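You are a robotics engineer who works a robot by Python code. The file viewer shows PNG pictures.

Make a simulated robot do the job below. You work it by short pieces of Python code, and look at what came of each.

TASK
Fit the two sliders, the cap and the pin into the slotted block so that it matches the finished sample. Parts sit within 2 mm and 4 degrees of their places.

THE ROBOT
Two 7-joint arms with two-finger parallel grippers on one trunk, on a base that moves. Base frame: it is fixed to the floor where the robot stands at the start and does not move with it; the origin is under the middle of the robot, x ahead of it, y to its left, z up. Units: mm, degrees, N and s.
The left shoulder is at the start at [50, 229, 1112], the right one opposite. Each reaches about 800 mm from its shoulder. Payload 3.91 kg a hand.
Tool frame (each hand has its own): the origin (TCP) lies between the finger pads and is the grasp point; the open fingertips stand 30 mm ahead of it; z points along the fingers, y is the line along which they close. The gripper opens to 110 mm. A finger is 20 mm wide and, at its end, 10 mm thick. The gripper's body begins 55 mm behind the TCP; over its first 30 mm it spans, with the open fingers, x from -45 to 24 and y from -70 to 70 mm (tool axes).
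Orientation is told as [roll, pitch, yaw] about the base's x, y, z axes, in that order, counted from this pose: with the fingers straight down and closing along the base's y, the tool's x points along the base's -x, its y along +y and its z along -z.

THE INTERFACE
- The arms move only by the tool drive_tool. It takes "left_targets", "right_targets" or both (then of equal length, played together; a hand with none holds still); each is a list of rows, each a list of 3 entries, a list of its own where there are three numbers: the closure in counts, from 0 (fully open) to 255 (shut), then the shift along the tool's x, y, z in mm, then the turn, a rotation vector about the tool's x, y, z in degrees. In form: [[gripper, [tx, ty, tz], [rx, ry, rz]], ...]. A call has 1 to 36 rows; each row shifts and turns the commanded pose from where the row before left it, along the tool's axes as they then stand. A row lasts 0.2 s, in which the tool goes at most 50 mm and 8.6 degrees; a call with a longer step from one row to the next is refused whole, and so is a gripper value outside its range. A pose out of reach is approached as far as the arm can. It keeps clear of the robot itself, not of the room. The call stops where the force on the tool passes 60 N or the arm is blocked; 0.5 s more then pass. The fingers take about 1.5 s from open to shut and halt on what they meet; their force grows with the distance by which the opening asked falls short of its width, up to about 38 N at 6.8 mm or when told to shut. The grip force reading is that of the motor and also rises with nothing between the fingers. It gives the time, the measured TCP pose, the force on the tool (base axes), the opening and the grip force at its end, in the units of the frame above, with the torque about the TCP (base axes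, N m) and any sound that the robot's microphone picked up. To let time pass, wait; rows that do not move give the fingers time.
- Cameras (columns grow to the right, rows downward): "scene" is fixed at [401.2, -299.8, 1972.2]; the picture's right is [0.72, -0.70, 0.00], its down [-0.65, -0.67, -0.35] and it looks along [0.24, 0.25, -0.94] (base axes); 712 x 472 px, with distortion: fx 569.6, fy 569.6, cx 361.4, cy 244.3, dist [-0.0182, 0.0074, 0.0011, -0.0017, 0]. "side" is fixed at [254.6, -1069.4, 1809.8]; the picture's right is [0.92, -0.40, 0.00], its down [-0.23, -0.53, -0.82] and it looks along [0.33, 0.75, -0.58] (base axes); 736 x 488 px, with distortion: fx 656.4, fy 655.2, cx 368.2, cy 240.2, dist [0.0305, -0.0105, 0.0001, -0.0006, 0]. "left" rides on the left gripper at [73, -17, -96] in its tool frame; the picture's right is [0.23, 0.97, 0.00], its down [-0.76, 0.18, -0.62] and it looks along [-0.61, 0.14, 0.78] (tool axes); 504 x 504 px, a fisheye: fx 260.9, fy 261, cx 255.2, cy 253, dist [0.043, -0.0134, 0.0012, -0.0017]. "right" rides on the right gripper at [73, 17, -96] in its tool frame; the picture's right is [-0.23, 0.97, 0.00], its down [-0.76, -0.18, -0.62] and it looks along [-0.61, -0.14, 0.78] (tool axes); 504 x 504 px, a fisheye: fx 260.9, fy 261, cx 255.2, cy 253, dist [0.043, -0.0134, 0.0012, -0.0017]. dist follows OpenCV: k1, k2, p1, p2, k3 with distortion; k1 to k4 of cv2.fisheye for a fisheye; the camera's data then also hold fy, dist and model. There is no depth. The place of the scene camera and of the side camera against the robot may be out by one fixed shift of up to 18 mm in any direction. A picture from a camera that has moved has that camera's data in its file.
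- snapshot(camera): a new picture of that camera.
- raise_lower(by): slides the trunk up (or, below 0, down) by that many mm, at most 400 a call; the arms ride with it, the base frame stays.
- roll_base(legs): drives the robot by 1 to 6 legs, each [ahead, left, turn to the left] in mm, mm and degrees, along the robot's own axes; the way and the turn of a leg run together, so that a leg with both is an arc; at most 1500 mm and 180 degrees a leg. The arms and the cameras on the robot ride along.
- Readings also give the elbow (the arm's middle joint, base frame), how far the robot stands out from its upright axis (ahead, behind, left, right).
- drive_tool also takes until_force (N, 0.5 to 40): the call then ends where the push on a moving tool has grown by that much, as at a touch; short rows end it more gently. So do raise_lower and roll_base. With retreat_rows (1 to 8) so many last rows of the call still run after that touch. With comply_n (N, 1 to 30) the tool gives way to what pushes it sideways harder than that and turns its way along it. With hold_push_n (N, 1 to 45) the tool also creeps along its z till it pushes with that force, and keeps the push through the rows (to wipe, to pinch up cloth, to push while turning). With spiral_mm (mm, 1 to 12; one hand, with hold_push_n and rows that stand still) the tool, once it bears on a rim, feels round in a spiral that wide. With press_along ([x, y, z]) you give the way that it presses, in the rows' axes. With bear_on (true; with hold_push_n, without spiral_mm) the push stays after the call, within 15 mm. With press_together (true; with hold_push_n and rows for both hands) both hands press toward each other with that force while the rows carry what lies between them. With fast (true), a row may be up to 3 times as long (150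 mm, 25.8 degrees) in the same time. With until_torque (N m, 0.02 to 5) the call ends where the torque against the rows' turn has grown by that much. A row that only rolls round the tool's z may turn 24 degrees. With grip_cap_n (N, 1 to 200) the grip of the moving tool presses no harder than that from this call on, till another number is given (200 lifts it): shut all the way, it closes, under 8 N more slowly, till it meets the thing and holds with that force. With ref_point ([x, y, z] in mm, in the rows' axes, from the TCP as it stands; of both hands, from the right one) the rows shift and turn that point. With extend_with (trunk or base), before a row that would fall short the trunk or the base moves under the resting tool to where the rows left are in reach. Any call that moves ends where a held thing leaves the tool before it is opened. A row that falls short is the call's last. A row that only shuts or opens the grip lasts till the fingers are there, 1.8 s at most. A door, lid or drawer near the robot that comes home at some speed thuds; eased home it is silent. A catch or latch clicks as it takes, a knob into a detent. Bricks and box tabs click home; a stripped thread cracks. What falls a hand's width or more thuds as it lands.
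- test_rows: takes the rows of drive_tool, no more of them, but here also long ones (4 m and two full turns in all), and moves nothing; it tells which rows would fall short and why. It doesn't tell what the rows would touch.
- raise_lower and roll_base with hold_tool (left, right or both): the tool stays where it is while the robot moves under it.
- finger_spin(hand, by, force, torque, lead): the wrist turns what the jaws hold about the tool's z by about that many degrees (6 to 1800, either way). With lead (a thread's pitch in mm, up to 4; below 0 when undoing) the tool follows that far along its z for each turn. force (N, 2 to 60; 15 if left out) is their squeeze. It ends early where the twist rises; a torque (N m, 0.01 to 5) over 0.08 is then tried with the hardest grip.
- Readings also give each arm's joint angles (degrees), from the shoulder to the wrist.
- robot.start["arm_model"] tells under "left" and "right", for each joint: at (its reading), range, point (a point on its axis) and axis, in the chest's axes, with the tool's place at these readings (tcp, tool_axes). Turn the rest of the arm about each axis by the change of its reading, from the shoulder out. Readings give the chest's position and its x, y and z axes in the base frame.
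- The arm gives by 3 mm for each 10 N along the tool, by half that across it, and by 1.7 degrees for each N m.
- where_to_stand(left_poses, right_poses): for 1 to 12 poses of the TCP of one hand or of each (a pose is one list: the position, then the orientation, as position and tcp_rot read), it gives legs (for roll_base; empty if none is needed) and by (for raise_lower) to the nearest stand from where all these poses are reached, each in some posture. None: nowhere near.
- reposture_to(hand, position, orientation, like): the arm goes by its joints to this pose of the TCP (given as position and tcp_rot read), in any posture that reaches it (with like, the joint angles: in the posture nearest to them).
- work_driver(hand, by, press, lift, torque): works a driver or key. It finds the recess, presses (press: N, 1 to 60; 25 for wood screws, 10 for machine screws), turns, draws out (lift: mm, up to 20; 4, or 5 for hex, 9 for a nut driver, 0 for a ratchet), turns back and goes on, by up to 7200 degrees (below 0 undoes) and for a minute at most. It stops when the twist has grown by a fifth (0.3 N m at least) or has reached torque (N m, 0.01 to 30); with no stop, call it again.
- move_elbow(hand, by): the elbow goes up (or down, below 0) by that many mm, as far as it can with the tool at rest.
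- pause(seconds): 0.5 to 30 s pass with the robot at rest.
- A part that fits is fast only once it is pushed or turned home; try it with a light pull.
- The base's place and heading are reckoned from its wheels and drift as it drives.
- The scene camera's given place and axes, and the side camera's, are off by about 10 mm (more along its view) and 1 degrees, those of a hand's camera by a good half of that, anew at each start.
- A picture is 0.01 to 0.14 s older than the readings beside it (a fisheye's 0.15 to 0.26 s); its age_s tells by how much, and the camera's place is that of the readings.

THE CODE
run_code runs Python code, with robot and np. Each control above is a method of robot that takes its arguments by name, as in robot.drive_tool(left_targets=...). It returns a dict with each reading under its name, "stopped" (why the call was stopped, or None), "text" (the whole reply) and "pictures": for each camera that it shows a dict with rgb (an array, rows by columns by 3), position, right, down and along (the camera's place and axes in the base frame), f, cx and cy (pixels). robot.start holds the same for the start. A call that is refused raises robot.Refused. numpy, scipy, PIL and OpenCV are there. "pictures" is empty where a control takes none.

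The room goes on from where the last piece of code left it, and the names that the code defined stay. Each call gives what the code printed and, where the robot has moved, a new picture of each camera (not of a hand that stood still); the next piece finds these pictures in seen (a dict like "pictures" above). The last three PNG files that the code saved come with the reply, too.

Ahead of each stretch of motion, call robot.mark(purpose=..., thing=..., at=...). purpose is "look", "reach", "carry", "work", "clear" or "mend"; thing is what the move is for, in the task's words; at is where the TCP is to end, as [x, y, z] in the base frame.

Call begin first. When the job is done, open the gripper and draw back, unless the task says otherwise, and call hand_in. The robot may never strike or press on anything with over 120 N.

Request:
begin()

```text
The code runs in /workdir/runs/start0.
t: 0.0
left_position: [393.0, 138.3, 1139.9]
left_tcp_rot: [-0.1, 0.0, 0.1]
left_contact_force: [-1.0, 0.6, 0.2]
left_ft_torque: [0.04, 0.0, -0.01]
left_finger_gap: 110.1
left_grasp_force: 0.0
left_joint angles: [111.2, 36.0, -75.5, 101.6, -66.2, 111.7, -107.5]
left_elbow: [295.5, 393.2, 1210.8]
right_position: [324.5, -138.7, 1152.2]
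right_tcp_rot: [0.1, 0.0, 0.0]
right_contact_force: [0.5, 0.3, 0.4]
right_ft_torque: [0.04, -0.04, 0.05]
right_finger_gap: 109.8
right_grasp_force: 0.0
right_joint angles: [109.6, 37.6, -65.5, 113.1, -58.7, 115.2, -93.8]
right_elbow: [287.1, -403.9, 1207.1]
trunk travel left (down, up): [-332.0, 171.0]
robot x, y, heading: [-1.3, 0.4, 0.0]
stands out: [438.0, 295.0, 461.0, 472.0]
chest position: [-0.3, 0.4, 1113.1]
chest axes: [[1.0, 0.0, 0.0], [0.0, 1.0, 0.0], [0.0, 0.0, 1.0]]
at 0 s; pictures: scene, right, left, side
```

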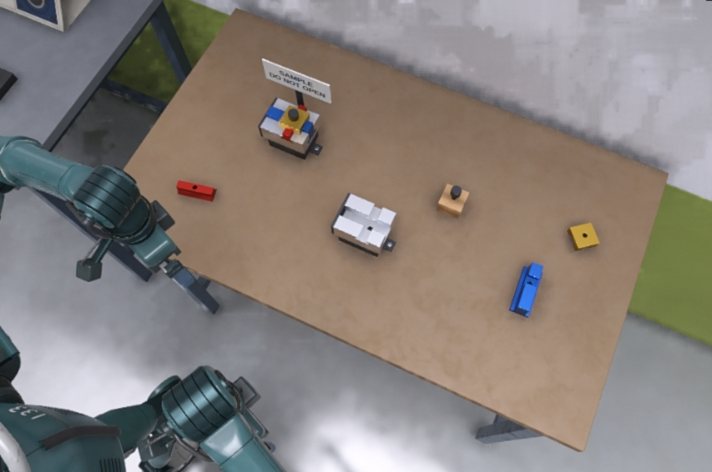

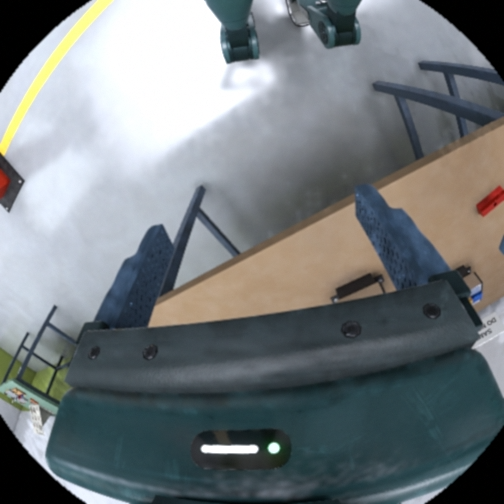

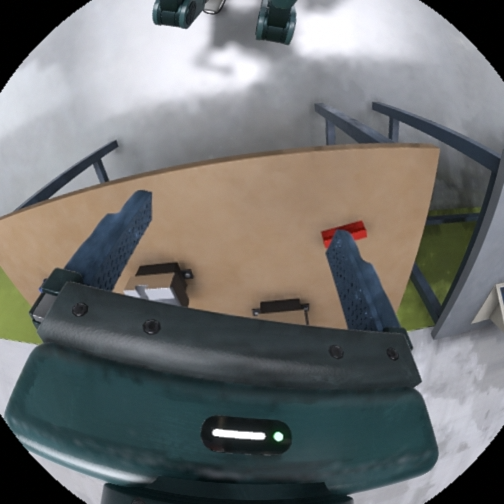

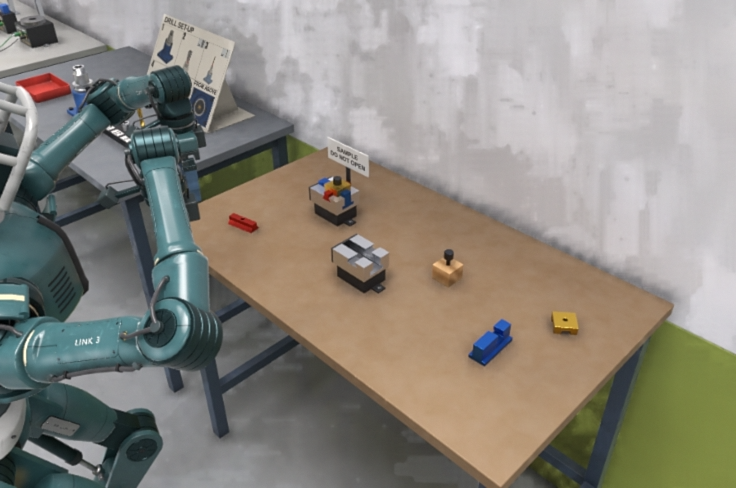

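```python
from PIL import Image
import cv2
P=robot.start['pictures']
for k,v in P.items():
    print(k,{a:(b if a!='rgb' else b.shape) for a,b in v.items()})
print(robot.start.keys())
def crop(pic,box,s,name):
    im=Image.fromarray(pic['rgb'] if isinstance(pic,dict) else pic).crop(box)
    im=im.resize((im.width*s,im.height*s),Image.BICUBIC); im.save(name); return im
crop(P['scene'],(240,50,420,270),5,'a.png')
crop(P['side'],(290,130,410,300),6,'b.png')
crop(P['side'],(420,230,600,380),6,'c.png')
print(robot.start['arm_model'])
import time
```

```text
scene {'position': array([ 401.2, -299.8, 1972.2]), 'right': array([ 0.7153, -0.6988,  0.    ]), 'down': array([-0.6547, -0.6702, -0.3496]), 'along': array([ 0.2443,  0.2501, -0.9369]), 'f': 569.6, 'cx': 361.4, 'cy': 244.3, 'fy': 569.6, 'dist': array([-0.0182,  0.0074,  0.0011, -0.0017,  0.    ]), 'model': 'radial', 'age_s': 0.042, 'rgb': (472, 712, 3)}
right {'position': array([ 250.9, -118.9, 1249. ]), 'right': array([0.2267, 0.9739, 0.0022]), 'down': array([ 0.7612, -0.1786,  0.6235]), 'along': array([ 0.6076, -0.1398, -0.7818]), 'f': 260.9, 'cx': 255.2, 'cy': 253.0, 'fy': 261.0, 'dist': array([ 0.043 , -0.0134,  0.0012, -0.0017]), 'model': 'fisheye', 'age_s': 0.197, 'rgb': (504, 504, 3)}
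left {'position': array([ 319.2,  120.3, 1235.8]), 'right': array([-2.286e-01,  9.736e-01, -2.000e-04]), 'down': array([0.7608, 0.1788, 0.6239]), 'along': array([ 0.6074,  0.1424, -0.7815]), 'f': 260.9, 'cx': 255.2, 'cy': 253.0, 'fy': 261.0, 'dist': array([ 0.043 , -0.0134,  0.0012, -0.0017]), 'model': 'fisheye', 'age_s': 0.253, 'rgb': (504, 504, 3)}
side {'position': array([  254.6, -1069.4,  1809.8]), 'right': array([ 0.9176, -0.3976,  0.    ]), 'down': array([-0.229 , -0.5286, -0.8174]), 'along': array([ 0.325 ,  0.75  , -0.5761]), 'f': 656.4, 'cx': 368.2, 'cy': 240.2, 'fy': 655.2, 'dist': array([ 0.0305, -0.0105,  0.0001, -0.0006,  0.    ]), 'model': 'radial', 'age_s': 0.042, 'rgb': (488, 736, 3)}
dict_keys(['stopped', 'text', 't', 'left_position', 'left_tcp_rot', 'left_contact_force', 'left_ft_torque', 'left_finger_gap', 'left_grasp_force', 'left_joint angles', 'left_elbow', 'right_position', 'right_tcp_rot', 'right_contact_force', 'right_ft_torque', 'right_finger_gap', 'right_grasp_force', 'right_joint angles', 'right_elbow', 'trunk travel left (down, up)', 'robot x, y, heading', 'stands out', 'chest position', 'chest axes', 'pictures', 'arm_model'])
{'left': {'at': [111.22, 36.0, -75.52, 101.6, -66.21, 111.74, -107.45], 'range': [[-66.0, 170.0], [-23.0, 147.0], [-147.0, 147.0], [2.0, 144.0], [-164.0, 164.0], [-115.0, 115.0], [-172.0, 172.0]], 'point': [[50.0, 164.6, 0.0], [50.0, 229.0, 0.0], [120.1, 283.7, 27.2], [292.6, 395.5, 99.6], [336.0, 318.9, 142.7], [393.0, 138.2, 218.4], [393.0, 138.2, 163.4]], 'axis': [[0.0, -1.0, 0.0], [-0.362, 0.0, 0.9322], [-0.7542, -0.5877, -0.2929], [0.4874, -0.2022, -0.8494], [-0.2794, 0.8855, -0.3712], [0.9536, 0.3011, 0.0005], [-0.0007, 0.0006, 1.0]], 'slides': [False, False, False, False, False, False, False], 'tcp': [393.1, 138.1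, 28.4], 'tool_axes': [[-1.0, -0.0012, -0.0007], [-0.0012, 1.0, -0.0006], [0.0007, -0.0006, -1.0]]}, 'right': {'at': [109.57, 37.63, -65.48, 113.1, -58.68, 115.16, -93.83], 'range': [[-66.0, 170.0], [-23.0, 147.0], [-147.0, 147.0], [2.0, 144.0], [-164.0, 164.0], [-115.0, 115.0], [-172.0, 172.0]], 'point': [[50.0, -164.6, 0.0], [50.0, -229.0, 0.0], [119.4, -285.8, 24.7], [289.0, -403.8, 93.8], [311.6, -322.8, 144.1], [324.0, -138.7, 231.2], [324.0, -138.6, 176.2]], 'axis': [[0.0, -1.0, 0.0], [0.3349, 0.0, -0.9423], [0.7463, -0.6105, 0.2652], [-0.5434, -0.3287, 0.7724], [0.0608, 0.9023, 0.4268], [-0.9977, 0.0673, -0.0002], [0.0004, 0.0017, -1.0]], 'slides': [False, False, False, False, False, False, False], 'tcp': [324.1, -138.4, 41.2], 'tool_axes': [[-1.0, 0.0005, -0.0004], [0.0005, 1.0, 0.0017], [0.0004, 0.0017, -1.0]]}}
at 0 s; pictures: a.png, b.png, c.png
```

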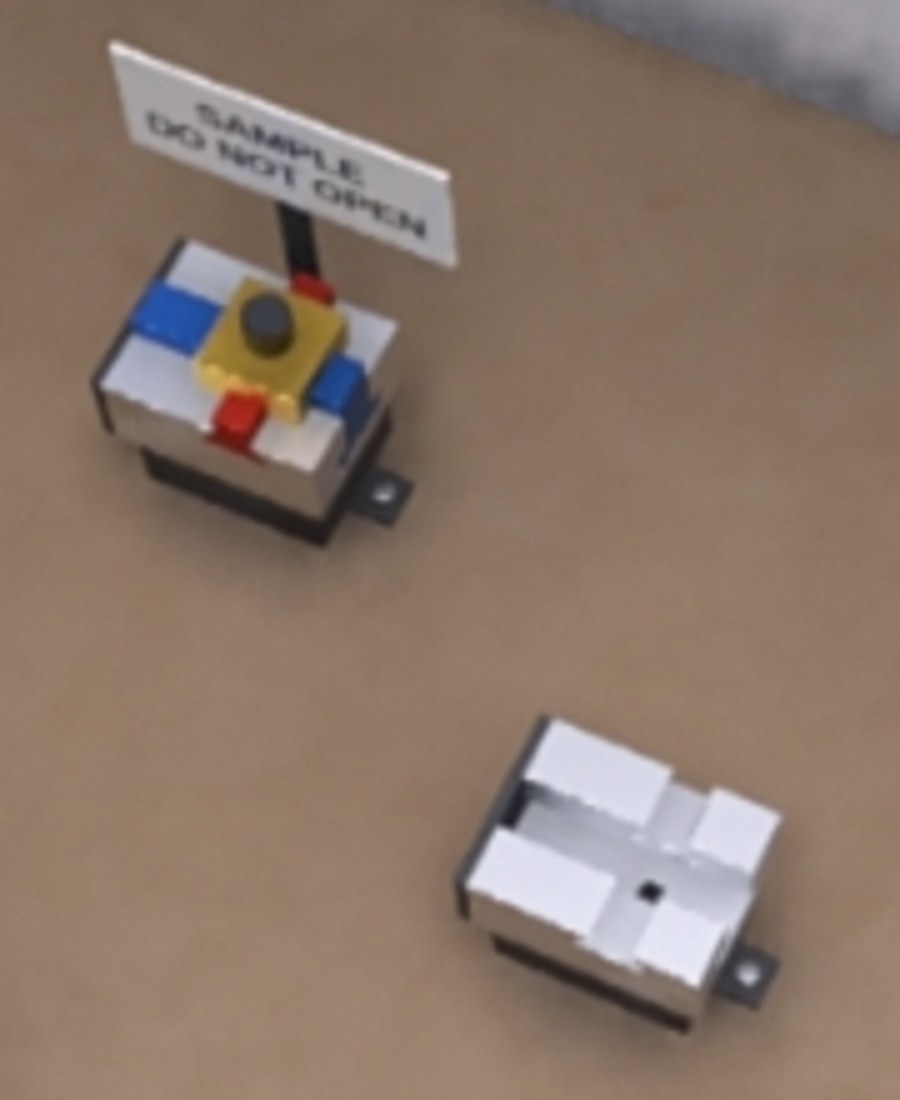

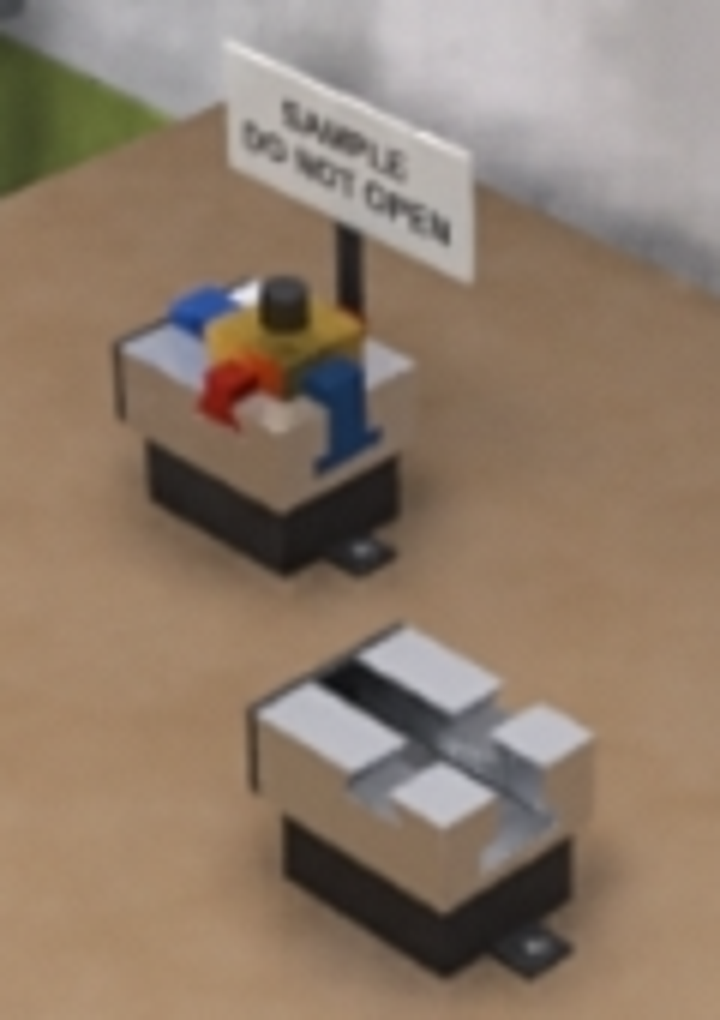

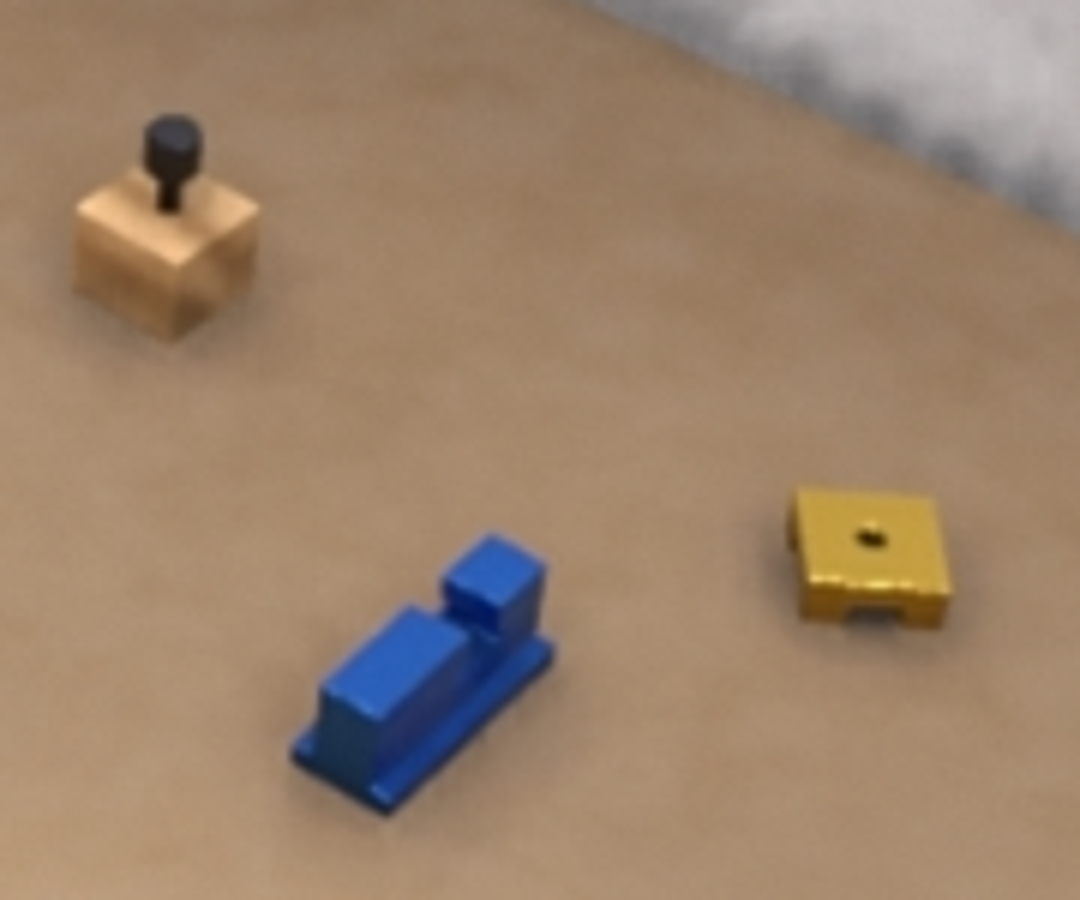

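```python
def avg(cam,n=8):
    ims=[];p=None
    for i in range(n):
        r=robot.snapshot(camera=cam); p=r['pictures'][cam]; ims.append(p['rgb'].astype(float))
    q=dict(p); q['rgb']=np.clip(np.mean(ims,0)+.5,0,255).astype(np.uint8); q['sd']=np.std(ims,0).mean(); return q
S0=avg('scene');D0=avg('side');L0=avg('left');R0=avg('right')
print(S0['sd'],D0['sd'],L0['sd'])
def mont(items,name):
    ims=[]
    for pic,box,s in items:
        im=Image.fromarray(pic['rgb'] if isinstance(pic,dict) else pic).crop(box); ims.append(im.resize((im.width*s,im.height*s),Image.BICUBIC))
    W=sum(i.width for i in ims);H=max(i.height for i in ims)
    o=Image.new('RGB',(W,H));x=0
    for i in ims:o.paste(i,(x,0));x+=i.width
    o.save(name)
mont([(S0,(170,170,225,210),12),(D0,(220,205,265,240),14)],'a.png')
mont([(S0,(500,255,555,325),12),(S0,(560,215,610,260),12)],'b.png')
mont([(L0,(315,210,375,255),12),(R0,(465,175,504,225),12)],'c.png')
```

```text
0.6899214624983688 0.7409456999298818 4.441564619037273
at 0 s; pictures: a.png, b.png, c.png
```

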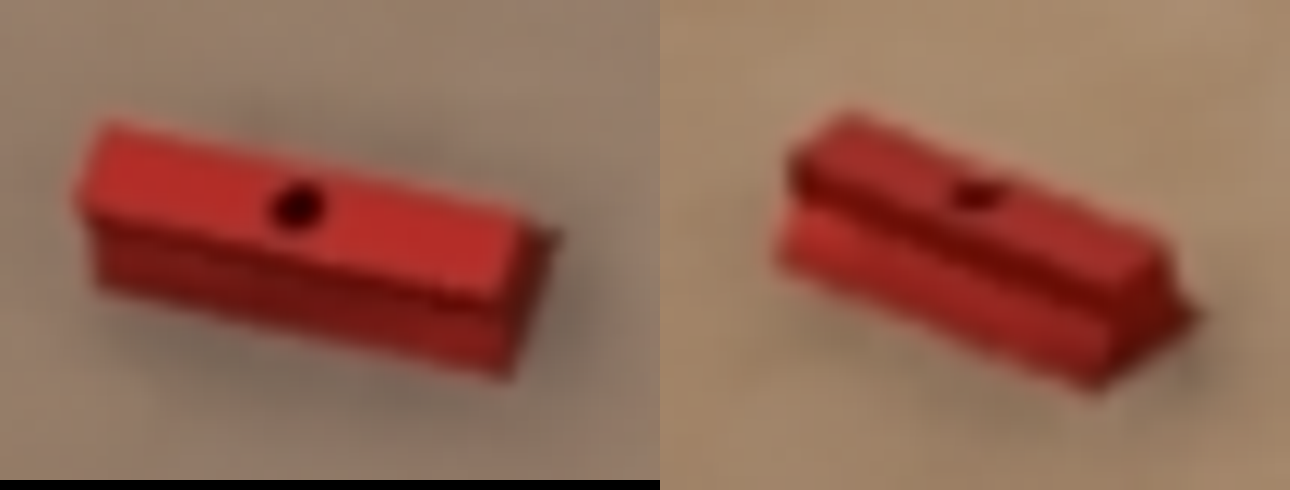

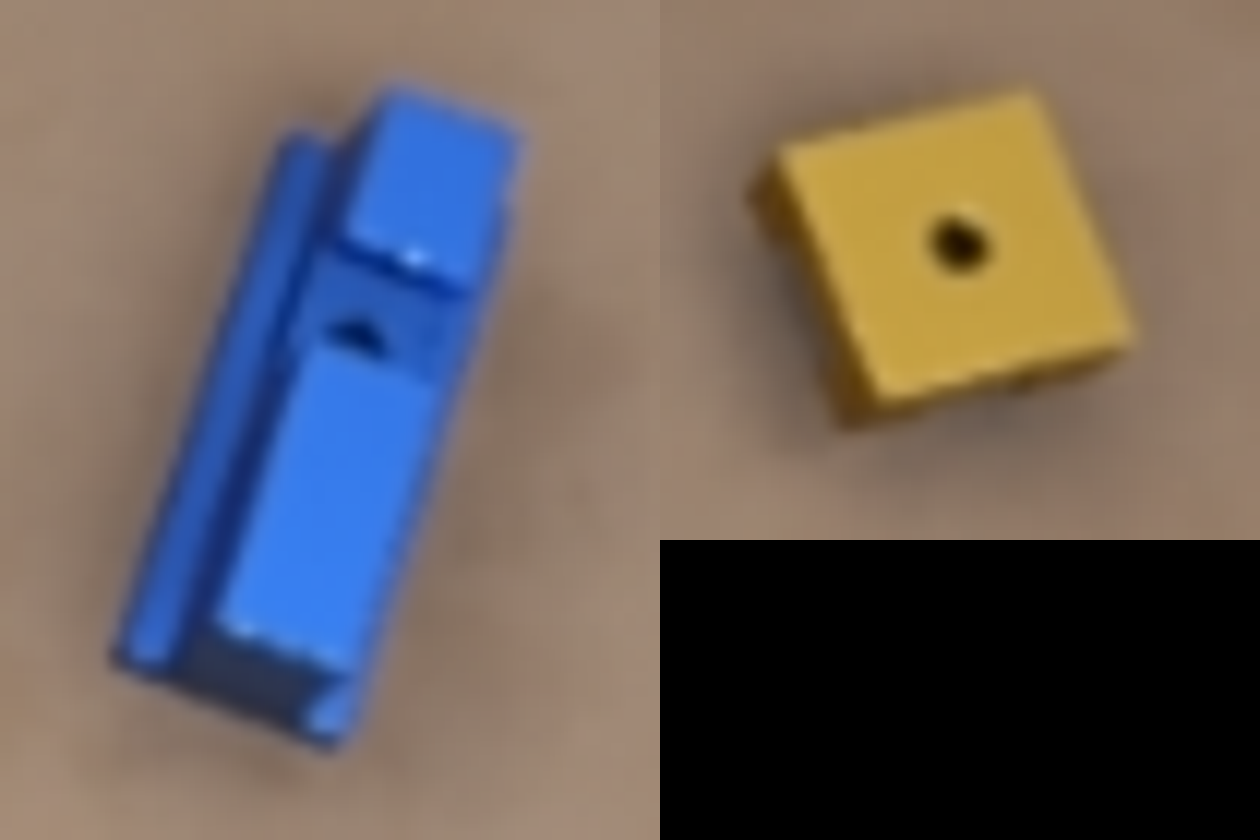

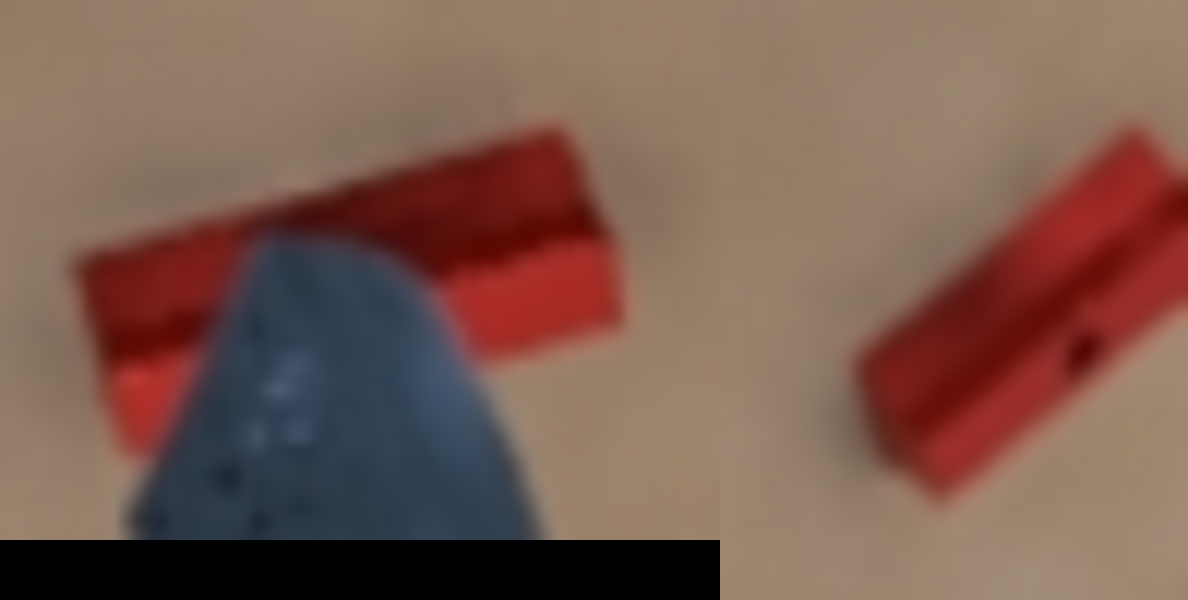

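```python
from scipy.spatial.transform import Rotation as Rot
from scipy.optimize import least_squares
from PIL import ImageDraw
np.set_printoptions(precision=2,suppress=True,linewidth=160)
def camR(c):
    R=np.array([c['right'],c['down'],c['along']],float); u,s,vt=np.linalg.svd(R); return u@vt
def proj(c,X):
    X=np.atleast_2d(np.array(X,float)); Y=(X-np.array(c['position']))@camR(c).T
    d=c['dist']
    if c['model']=='fisheye':
        r=np.hypot(Y[:,0],Y[:,1])+1e-12; th=np.arctan2(r,Y[:,2])
        td=th*(1+d[0]*th**2+d[1]*th**4+d[2]*th**6+d[3]*th**8)
        x=Y[:,0]/r*td;y=Y[:,1]/r*td
    else:
        a=Y[:,0]/Y[:,2];b=Y[:,1]/Y[:,2];r2=a*a+b*b;k=1+d[0]*r2+d[1]*r2**2+d[4]*r2**3
        x=a*k+2*d[2]*a*b+d[3]*(r2+2*a*a);y=b*k+d[2]*(r2+2*b*b)+2*d[3]*a*b
    return np.c_[c['f']*x+c['cx'],c['fy']*y+c['cy']]
def ray(c,uv):
    K=np.array([[c['f'],0,c['cx']],[0,c['fy'],c['cy']],[0,0,1.]])
    if c['model']=='fisheye':
        x=(uv[0]-c['cx'])/c['f'];y=(uv[1]-c['cy'])/c['fy'];td=np.hypot(x,y)+1e-12;th=td;d=c['dist']
        for i in range(20): th=td/(1+d[0]*th**2+d[1]*th**4+d[2]*th**6+d[3]*th**8)
        v=np.array([x/td*np.sin(th),y/td*np.sin(th),np.cos(th)])
    else:
        p=cv2.undistortPoints(np.array([[uv]],float),K,np.array(c['dist'],float))[0,0]; v=np.array([p[0],p[1],1.])
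    v=camR(c).T@v; return v/np.linalg.norm(v)
def onz(c,uv,z):
    v=ray(c,uv);o=np.array(c['position']);return o+v*(z-o[2])/v[2]
def tri(obs):
    A=np.zeros((3,3));b=np.zeros(3)
    for c,uv in obs:
        v=ray(c,uv);M=np.eye(3)-np.outer(v,v);A+=M;b+=M@np.array(c['position'])
    X=np.linalg.solve(A,b)
    return X,[round(float(np.linalg.norm(np.cross(X-np.array(c['position']),ray(c,uv)))),1) for c,uv in obs]
def zoom(pic,box,s,name=None,lines=None,pts=None,grid=10,gain=1.0):
    a=pic['rgb']
    if gain!=1: a=(255*(a/255.)**(1/gain)).astype(np.uint8)
    im=Image.fromarray(a).crop(box); im=im.resize((im.width*s,im.height*s),Image.BICUBIC); d=ImageDraw.Draw(im)
    T=lambda p:((p[0]+.5-box[0])*s,(p[1]+.5-box[1])*s)
    if grid:
        for u in range(-(-box[0]//grid)*grid,box[2],grid):
            x=T((u,0))[0]; d.line([(x,0),(x,8)],fill='yellow'); d.text((x+2,8),str(u),fill='yellow')
        for v in range(-(-box[1]//grid)*grid,box[3],grid):
            y=T((0,v))[1]; d.line([(0,y),(8,y)],fill='yellow'); d.text((10,y-5),str(v),fill='yellow')
    for L in lines or []:
        a_,b_=np.array(L[0],float),np.array(L[1],float); q=proj(pic,np.linspace(a_,b_,12)); d.line([T(p) for p in q],fill=L[2] if len(L)>2 else 'lime')
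    for p in (pts if pts is not None else []):
        x,y=T(p); d.ellipse([x-2,y-2,x+2,y+2],outline='magenta')
    if name: im.save(name)
    return im
def px(box,s,p): return (p[0]/s+box[0]-.5,p[1]/s+box[1]-.5)
zoom(S0,(322,185,402,265),13,'a.png');zoom(D0,(322,225,397,300),14,'b.png');zoom(L0,(115,250,205,315),12,'c.png')
```

```text
at 0 s; pictures: a.png, b.png, c.png
```

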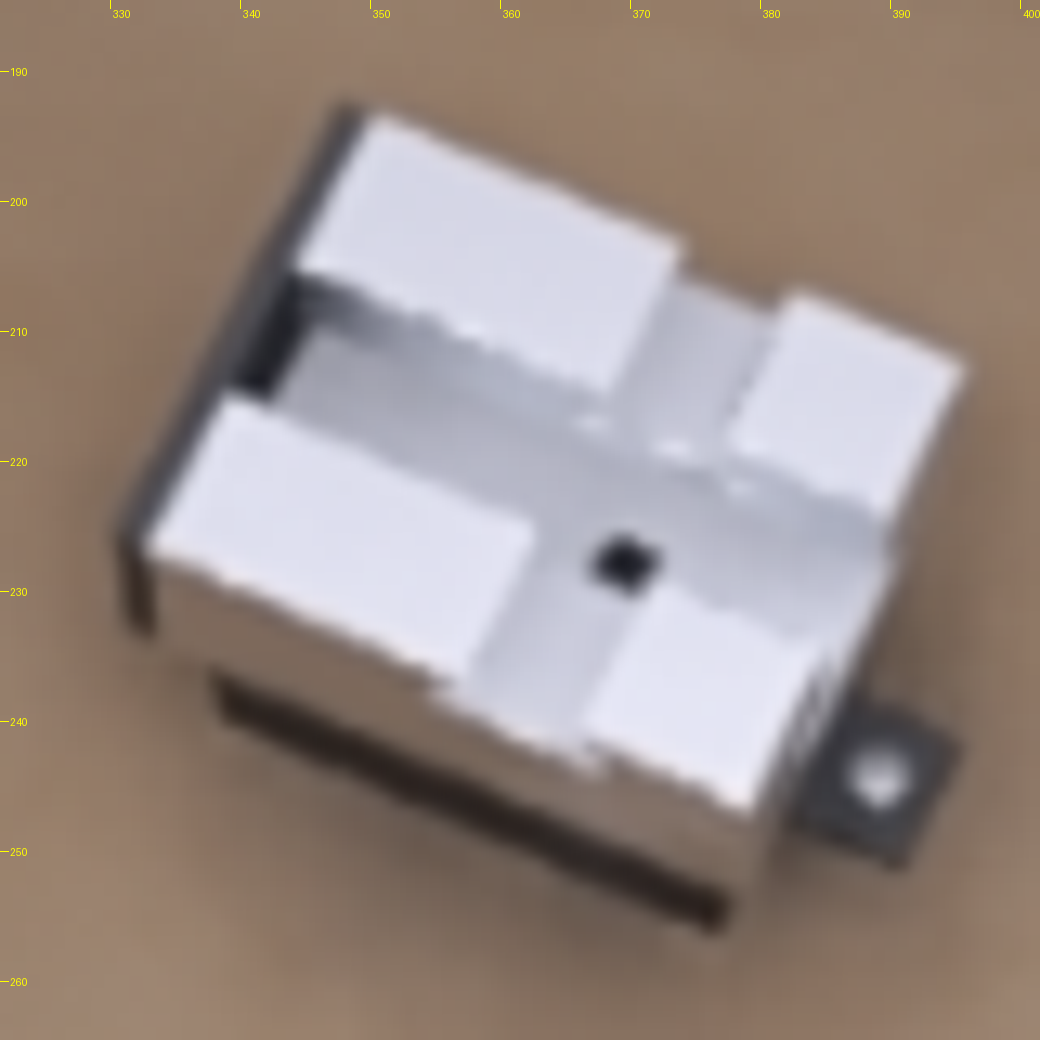

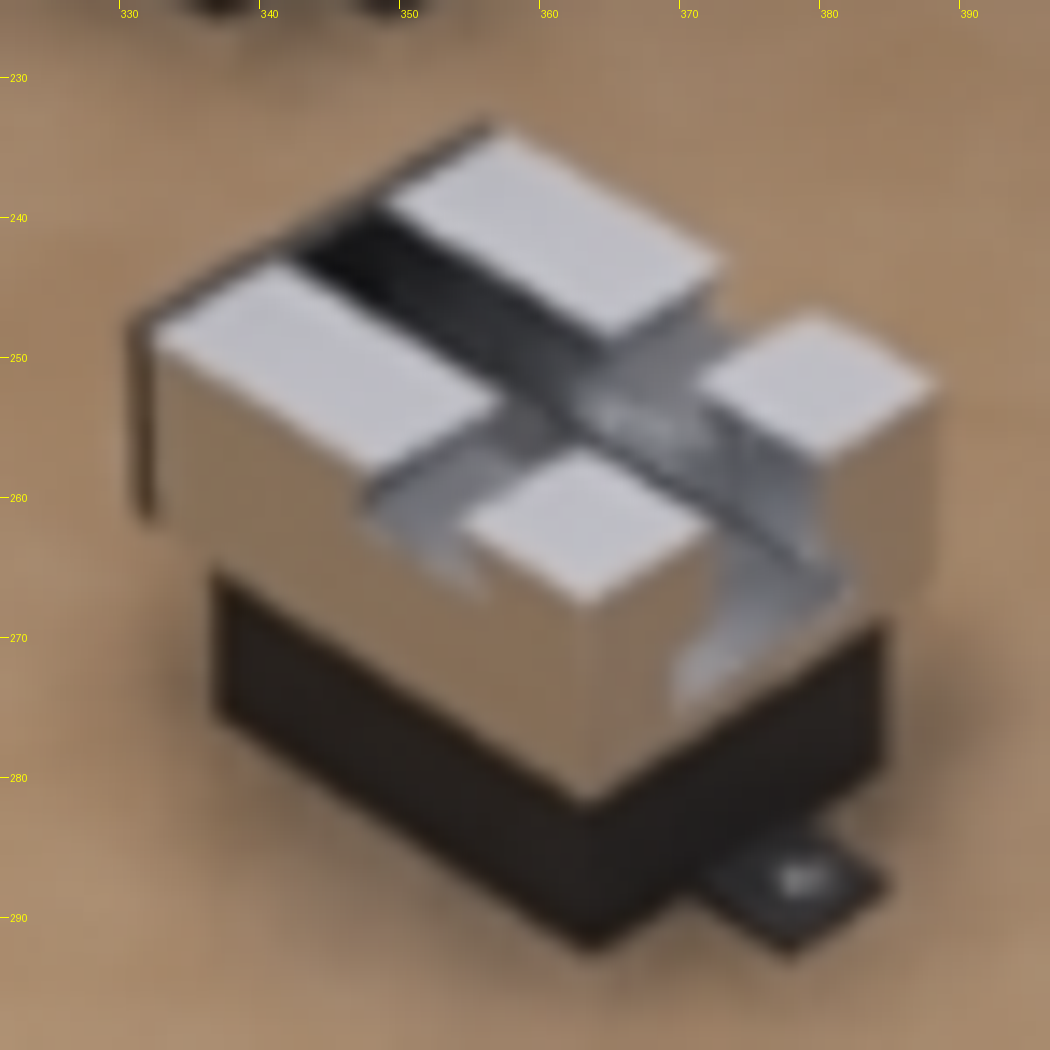

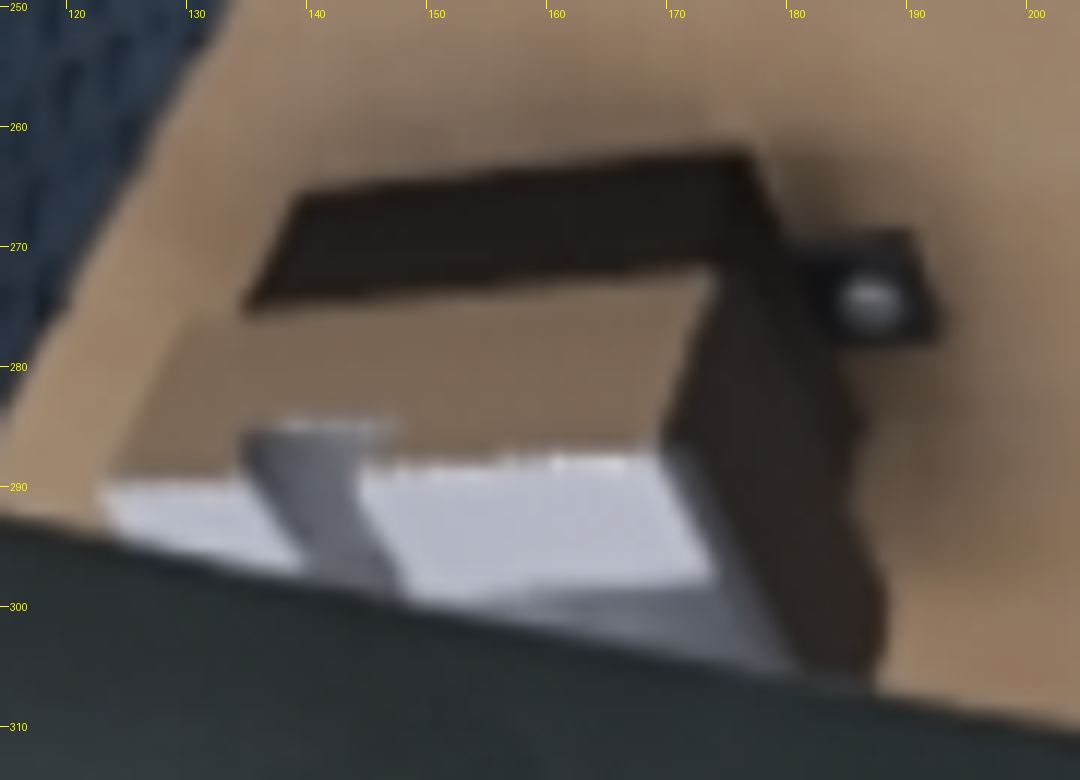

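```python
bs=((322,185,402,265),13);bd=((322,225,397,300),14);bl=((115,250,205,315),12)
B={ # scene, side, left
'far_stop':((374,112),(506,130),None),
'far_g1':((685,243),(727,262),None),
'far_g2':((793,288),(815,312),None),
'far_open':((966,364),(940,383),None),
'fi_open':((886,515),(822,460),None),
'fi_g2':((722,447),(695,384),None),
'fi_g1':((606,397),(610,338),None),
'fi_stop':((295,268),(385,203),None),
'ni_stop':((228,393),(275,260),(712,578)),
'ni_g1':((538,527),(506,400),None),
'ni_g2':((655,582),(583,448),None),
'ni_open':((826,655),(714,525),None),
'near_open':((748,815),(586,605),(97,483)),
'near_g2':((575,735),(458,524),(243,478)),
'near_g1':((460,686),(378,475),(357,472)),
'near_stop':((143,548),(150,338),(657,452)),
'ped':((720,938),(590,960),(297,195)),
'screw':((880,778),(800,878),None)}
OBS={}
for k,(a,b,c) in B.items():
    o={'S':px(*bs,a),'D':px(*bd,b)}
    if c:o['L']=px(*bl,c)
    OBS['blk_'+k]=o
# red
rs=((170,170,225,210),12);rd=((220,205,265,240),14);rl=((315,210,375,255),12);rr=((465,175,504,225),12)
def add(k,**kw): OBS[k]=kw
add('red_hole',S=px(*rs,(298,208)),D=px(*rd,(977-660,195)),R=px(*rr,(1083-720,353)))
add('red_bl',S=px(*rs,(98,290)),D=px(*rd,(773-660,262)),L=px(*rl,(562,120)),R=px(*rr,(1135-720,122)))
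add('red_br',S=px(*rs,(512,382)),D=px(*rd,(1098-660,398)),L=px(*rl,(72,262)),R=px(*rr,(853-720,365)))
add('red_bfr',S=px(*rs,(563,232)),D=px(*rd,(1208-660,316)))
add('red_tfl',S=px(*rs,(105,120)),D=px(*rd,(850-660,110)),L=px(*rl,(625,322)))
add('red_tfr',S=px(*rs,(525,215)),D=px(*rd,(1172-660,240)),L=px(*rl,(130,462)),R=px(*rr,(942-720,508)))
add('red_tnl',S=px(*rs,(75,208)),D=px(*rd,(790-660,155)),L=px(*rl,(608,235)))
add('red_tnr',S=px(*rs,(495,303)),D=px(*rd,(1115-660,288)),L=px(*rl,(108,372)))
us=((500,255,555,325),12);ud=((420,230,600,380),6);cs=((560,215,610,260),12)
add('blue_t_far_l',S=px(*us,(392,82)),D=px(*ud,(492,533)))
add('blue_t_far_r',S=px(*us,(526,130)),D=px(*ud,(548,562)))
add('blue_t_near_l',S=px(*us,(214,622)),D=px(*ud,(320,690)))
add('blue_t_near_r',S=px(*us,(350,672)),D=px(*ud,(378,720)))
add('blue_t_n1_l',S=px(*us,(308,342)),D=px(*ud,(411,605)))
add('blue_t_n2_l',S=px(*us,(342,236)),D=px(*ud,(443,578)))
add('blue_b_near_l',S=px(*us,(108,668)),D=px(*ud,(291,764)))
add('blue_b_near_r',S=px(*us,(335,757)),D=px(*ud,(388,817)))
add('cap_hole',S=px(*cs,(960-660,243)),D=px(*ud,(871,538)))
add('cap_1',S=px(*cs,(778-660,150)),D=px(*ud,(796,489)))
add('cap_2',S=px(*cs,(1035-660,88)),D=px(*ud,(935,496)))
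add('cap_3',S=px(*cs,(1140-660,340)),D=px(*ud,(952,591)))
add('cap_4',S=px(*cs,(882-660,405)),D=px(*ud,(806,582)))
for k,o in OBS.items():
    X,e=tri([(S0,o['S']),(D0,o['D'])]); s=f'{k:16s}{X} {e}'
    if 'L' in o: s+=' | L: %s %s'%tri([(S0,o['S']),(D0,o['D']),(L0,o['L'])])
    print(s)
mont([(S0,(430,175,480,225),12),(D0,(425,240,475,290),12)],'a.png')
mont([(S0,(252,90,332,165),9),(D0,(302,165,367,230),11)],'b.png')
```

```text
blk_far_stop    [720.05  59.98 967.48] [2.0, 2.0]
blk_far_g1      [738.07  12.14 967.5 ] [2.1, 2.1]
blk_far_g2      [745.5   -3.92 966.01] [1.5, 1.5]
blk_far_open    [754.54 -30.98 967.71] [1.5, 1.5]
blk_fi_open     [730.21 -39.18 965.36] [1.0, 1.0]
blk_fi_g2       [719.83 -14.97 966.74] [1.3, 1.3]
blk_fi_g1       [713.42   3.1  965.48] [1.5, 1.5]
blk_fi_stop     [694.57  50.06 966.39] [1.6, 1.6]
blk_ni_stop     [673.1   42.42 966.36] [2.0, 2.0] | L: [677.86  56.04 947.38] [7.7, 6.9, 5.4]
blk_ni_g1       [692.25  -4.51 964.6 ] [1.2, 1.2]
blk_ni_g2       [697.56 -23.24 966.59] [1.4, 1.4]
blk_ni_open     [707.89 -48.8  966.2 ] [1.0, 1.0]
blk_near_open   [682.59 -58.21 965.16] [0.9, 0.9] | L: [689.18 -43.8  943.11] [9.1, 7.7, 6.0]
blk_near_g2     [673.   -31.79 965.13] [1.2, 1.2] | L: [678.82 -17.88 944.54] [8.5, 7.2, 5.6]
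blk_near_g1     [666.71 -14.43 964.38] [1.1, 1.1] | L: [672.54   0.09 943.78] [8.6, 7.0, 5.6]
blk_near_stop   [648.23  34.03 963.66] [1.6, 1.6] | L: [652.63  47.16 946.03] [7.5, 6.0, 4.8]
blk_ped         [686.14 -51.32 889.34] [1.2, 1.2] | L: [692.81 -37.03 868.16] [9.4, 6.1, 5.7]
blk_screw       [721.64 -51.2  894.1 ] [0.8, 0.8]
red_hole        [516.35 319.29 905.91] [3.9, 3.9]
red_bl          [483.11 343.2  885.6 ] [4.3, 4.3] | L: [482.61 338.6  888.45] [4.8, 4.5, 2.6]
red_br          [524.78 278.42 885.2 ] [3.4, 3.4] | L: [524.59 279.25 883.89] [3.8, 3.1, 0.9]
red_bfr         [549.35 294.03 886.56] [3.5, 3.5]
red_tfl         [502.76 356.59 905.43] [4.1, 4.1] | L: [501.97 352.46 906.86] [5.1, 4.2, 3.8]
red_tfr         [543.8  290.14 906.77] [3.6, 3.6] | L: [543.39 291.69 903.87] [4.4, 3.2, 2.4]
red_tnl         [488.97 347.   904.87] [3.7, 3.7] | L: [488.38 342.03 907.62] [4.5, 4.0, 3.2]
red_tnr         [530.26 281.33 905.38] [2.9, 2.9] | L: [529.91 282.73 902.99] [3.6, 2.6, 1.8]
blue_t_far_l    [ 885.29 -278.06  930.98] [0.6, 0.6]
blue_t_far_r    [ 893.7  -298.38  932.18] [0.4, 0.4]
blue_t_near_l   [ 797.57 -315.83  926.98] [0.5, 0.5]
blue_t_near_r   [ 806.19 -336.    928.67] [0.6, 0.6]
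blue_t_n1_l     [ 842.33 -296.73  930.46] [0.8, 0.8]
blue_t_n2_l     [ 859.81 -289.06  929.59] [0.4, 0.4]
blue_b_near_l   [ 794.04 -309.39  889.4 ] [1.0, 1.0]
blue_b_near_r   [ 808.04 -344.71  892.93] [1.2, 1.2]
cap_hole        [1012.44 -315.4   914.16] [0.9, 0.9]
cap_1           [1005.19 -283.65  912.6 ] [1.4, 1.4]
cap_2           [1044.35 -307.11  914.67] [1.5, 1.5]
cap_3           [1020.54 -347.23  914.06] [1.1, 1.1]
cap_4           [ 980.16 -324.06  913.48] [0.6, 0.6]
at 0 s; pictures: a.png, b.png
```

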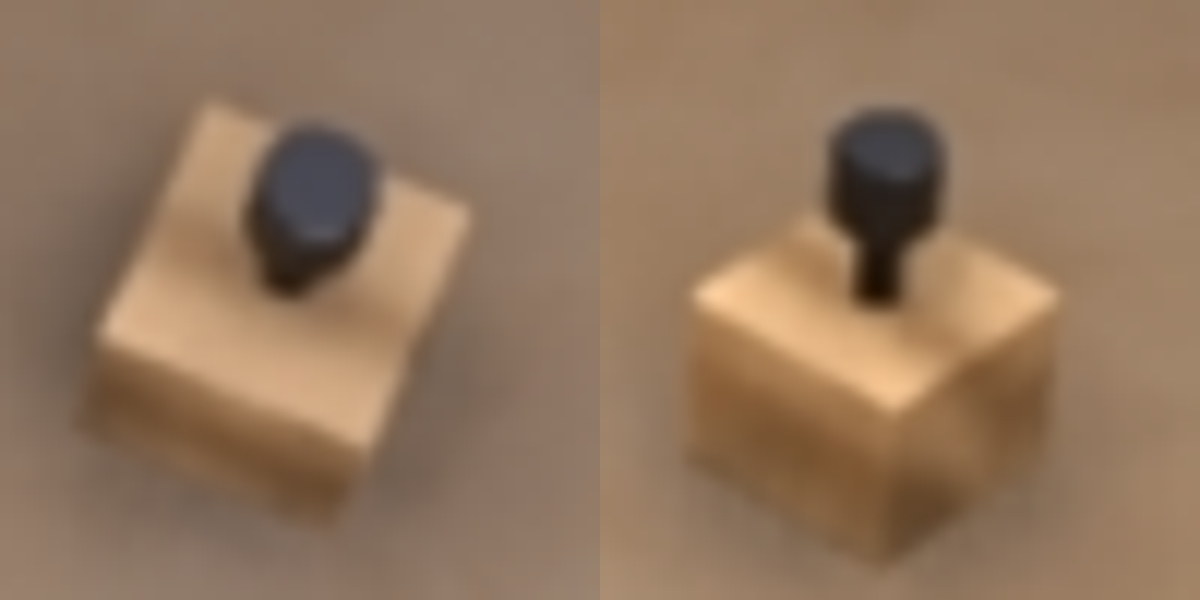

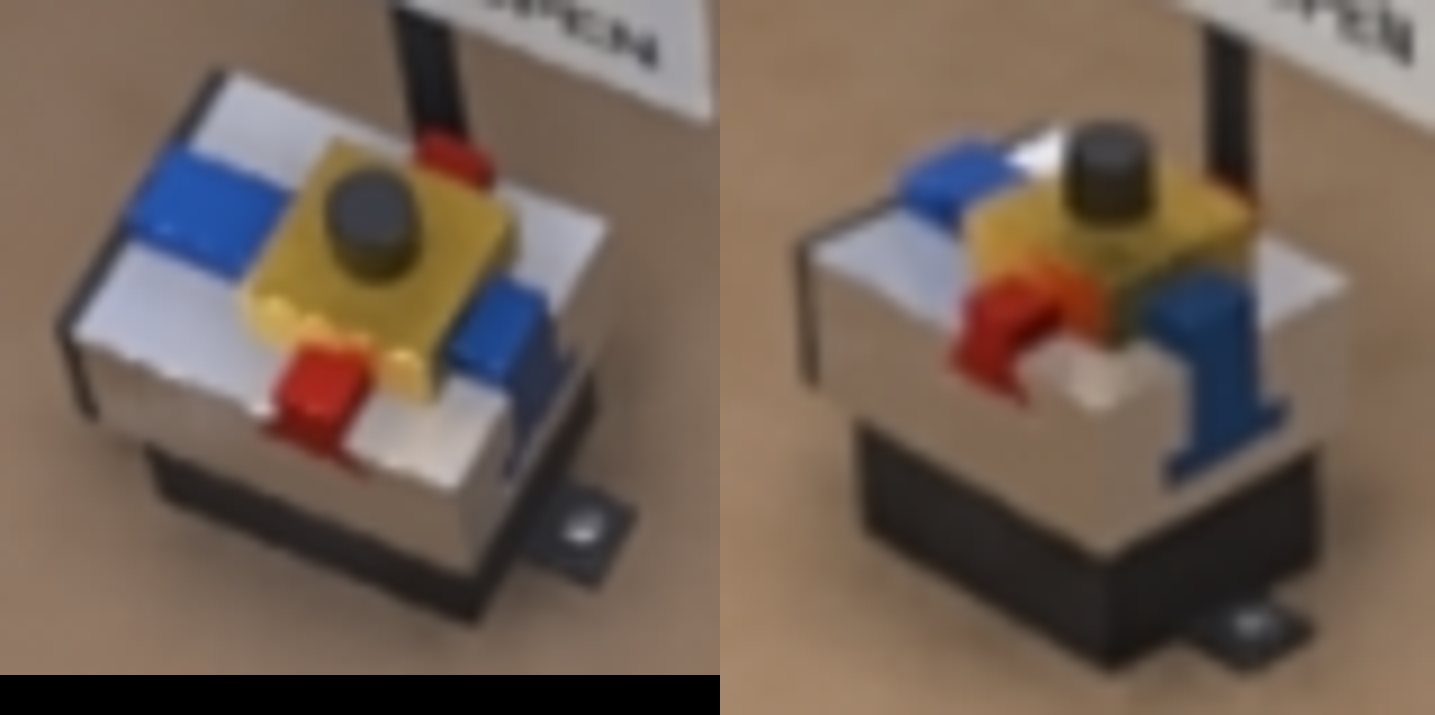

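```python
ps=((430,175,480,225),12);pd=((425,240,475,290),12)
add('pin_top',S=px(*ps,(317,178)),D=px(*pd,(887-600,143)))
add('hold_1',S=px(*ps,(98,338)),D=px(*pd,(688-600,294)))
add('hold_2',S=px(*ps,(365,452)),D=px(*pd,(892-600,412)))
add('hold_3',S=px(*ps,(475,208)),D=px(*pd,(1064-600,294)))
add('hold_b2',S=px(*ps,(332,535)),D=px(*pd,(884-600,572)))
add('tab_nr',S=(584,451),D=(499,488));add('tab_fr',S=(668,173),D=(674,304));add('tab_fl',S=(236,9),D=(327,147))
ss=((252,90,332,165),9);sd=((302,165,367,230),11)
add('smp_near_stop',S=px(*ss,(72,333)),D=px(*sd,(812-720,255)))
add('smp_near_open',S=px(*ss,(455,492)),D=px(*sd,(1100-720,412)))
add('smp_far_open',S=px(*ss,(610,220)),D=px(*sd,(1354-720,277)))
add('smp_blue_t1',S=px(*ss,(547,292)),D=px(*sd,(1252-720,290)))
add('smp_blue_t2',S=px(*ss,(503,378)),D=px(*sd,(1185-720,330)))
add('smp_pin',S=px(*ss,(370,208)),D=px(*sd,(1107-720,145)))
a=np.radians(20.5);U=np.array([np.cos(a),np.sin(a),0]);V=np.array([-np.sin(a),np.cos(a),0])
for k,o in OBS.items():
    if k[:3] in('pin','hol','tab','smp') or 'hole' in k:
        X,e=tri([(S0,o['S']),(D0,o['D'])]); print(f'{k:16s}{X} {e}',round(X@U),round(X@V))
for y in(-100,-50,0):
    for n,uv in(('knee',(160,440)),('chest front',(95,265)),('chest low',(60,330))):
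        v=ray(D0,uv);o=D0['position'];print(n,o+v*(y-o[1])/v[1])
print('wheels',onz(L0,(175,27),50),onz(L0,(275,42),50),onz(R0,(240,62),50),onz(R0,(343,47),50))
print('legs',onz(R0,(201,187),0),onz(L0,(317,105),0),onz(S0,(478,436),0),onz(S0,(216,310),0))
mont([(D0,(0,60,300,488),3)],'a.png');mont([(S0,(0,120,320,472),3)],'b.png')
print(robot.where_to_stand(left_poses=[[[516,319,915],[0,0,-58]],[[620,-40,985],[0,0,20]],[[700,-10,985],[0,0,20]]],right_poses=[[[835,-312,935],[0,0,23]],[[745,-110,985],[0,0,-70]],[[700,5,985],[0,0,-70]],[[1012,-315,910],[0,0,59]],[[880,-90,960],[0,0,20]]]))
```

```text
red_hole        [516.35 319.29 905.91] [3.9, 3.9] 595 118
cap_hole        [1012.44 -315.4   914.16] [0.9, 0.9] 838 -650
pin_top         [875.82 -78.05 965.09] [0.9, 0.9] 793 -380
hold_1          [843.9  -64.94 930.94] [0.7, 0.7] 768 -356
hold_2          [ 861.14 -110.12  930.32] [0.4, 0.4] 768 -405
hold_3          [906.89 -93.12 931.59] [0.7, 0.7] 817 -405
hold_b2         [ 862.58 -109.7   892.16] [0.2, 0.2] 770 -405
tab_nr          [ 694.93 -574.86  884.41] [0.4, 0.4] 450 -782
tab_fr          [1264.29 -353.86  898.26] [2.2, 2.2] 1060 -774
tab_fl          [871.11 629.08 893.57] [16.9, 16.9] 1036 284
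smp_near_stop   [691.02 298.99 965.72] [3.4, 3.4] 752 38
smp_near_open   [725.31 206.41 967.67] [2.9, 2.9] 752 -61
smp_far_open    [797.12 232.48 971.23] [2.9, 2.9] 828 -61
smp_blue_t1     [770.07 224.5  978.89] [3.8, 3.8] 800 -59
smp_blue_t2     [749.18 215.18 978.24] [2.8, 2.8] 777 -61
smp_pin         [ 746.9   253.2  1006.18] [3.5, 3.5] 788 -24
knee [ 208.96 -100.    692.92]
chest front [ 185.95 -100.   1152.25]
chest low [ 104.38 -100.   1038.09]
knee [206.61 -50.   635.32]
chest front [ 182.41  -50.   1118.33]
chest low [ 96.63 -50.   998.29]
knee [204.26   0.   577.71]
chest front [ 178.87    0.   1084.42]
chest low [ 88.89   0.   958.49]
wheels [ 168.47 -251.18   50.  ] [163.31 165.41  50.  ] [ 183.65 -165.21   50.  ] [190.14 276.31  50.  ]
legs [ 727.05 -518.03    0.  ] [381.83 421.95   0.  ] [ 719.98 -523.33    0.  ] [373.49 408.9    0.  ]
Traceback (most recent call last):
  File "code5", line 26, in <module>
    print(robot.where_to_stand(left_poses=[[[516,319,915],[0,0,-58]],[[620,-40,985],[0,0,20]],[[700,-10,985],[0,0,20]]],right_poses=[[[835,-312,935],[0,0,23]],[[745,-110,985],[0,0,-70]],[[700,5,985],[0,0,-70]],[[1012,-315,910],[0,0,59]],[[880,-90,960],[0,0,20]]]))
          ~~~~~~~~~~~~~~~~~~~~^^^^^^^^^^^^^^^^^^^^^^^^^^^^^^^^^^^^^^^^^^^^^^^^^^^^^^^^^^^^^^^^^^^^^^^^^^^^^^^^^^^^^^^^^^^^^^^^^^^^^^^^^^^^^^^^^^^^^^^^^^^^^^^^^^^^^^^^^^^^^^^^^^^^^^^^^^^^^^^^^^^^^^^^^^^^^^^^^^^^^^^^^^^^^^^^^^^^^^^^^^^^^^^^^^^^^^^^^^^^^^^^^^^^^^^^^
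Refused: a pose must be a list of 6 entries
at 0 s; pictures: a.png, b.png
```

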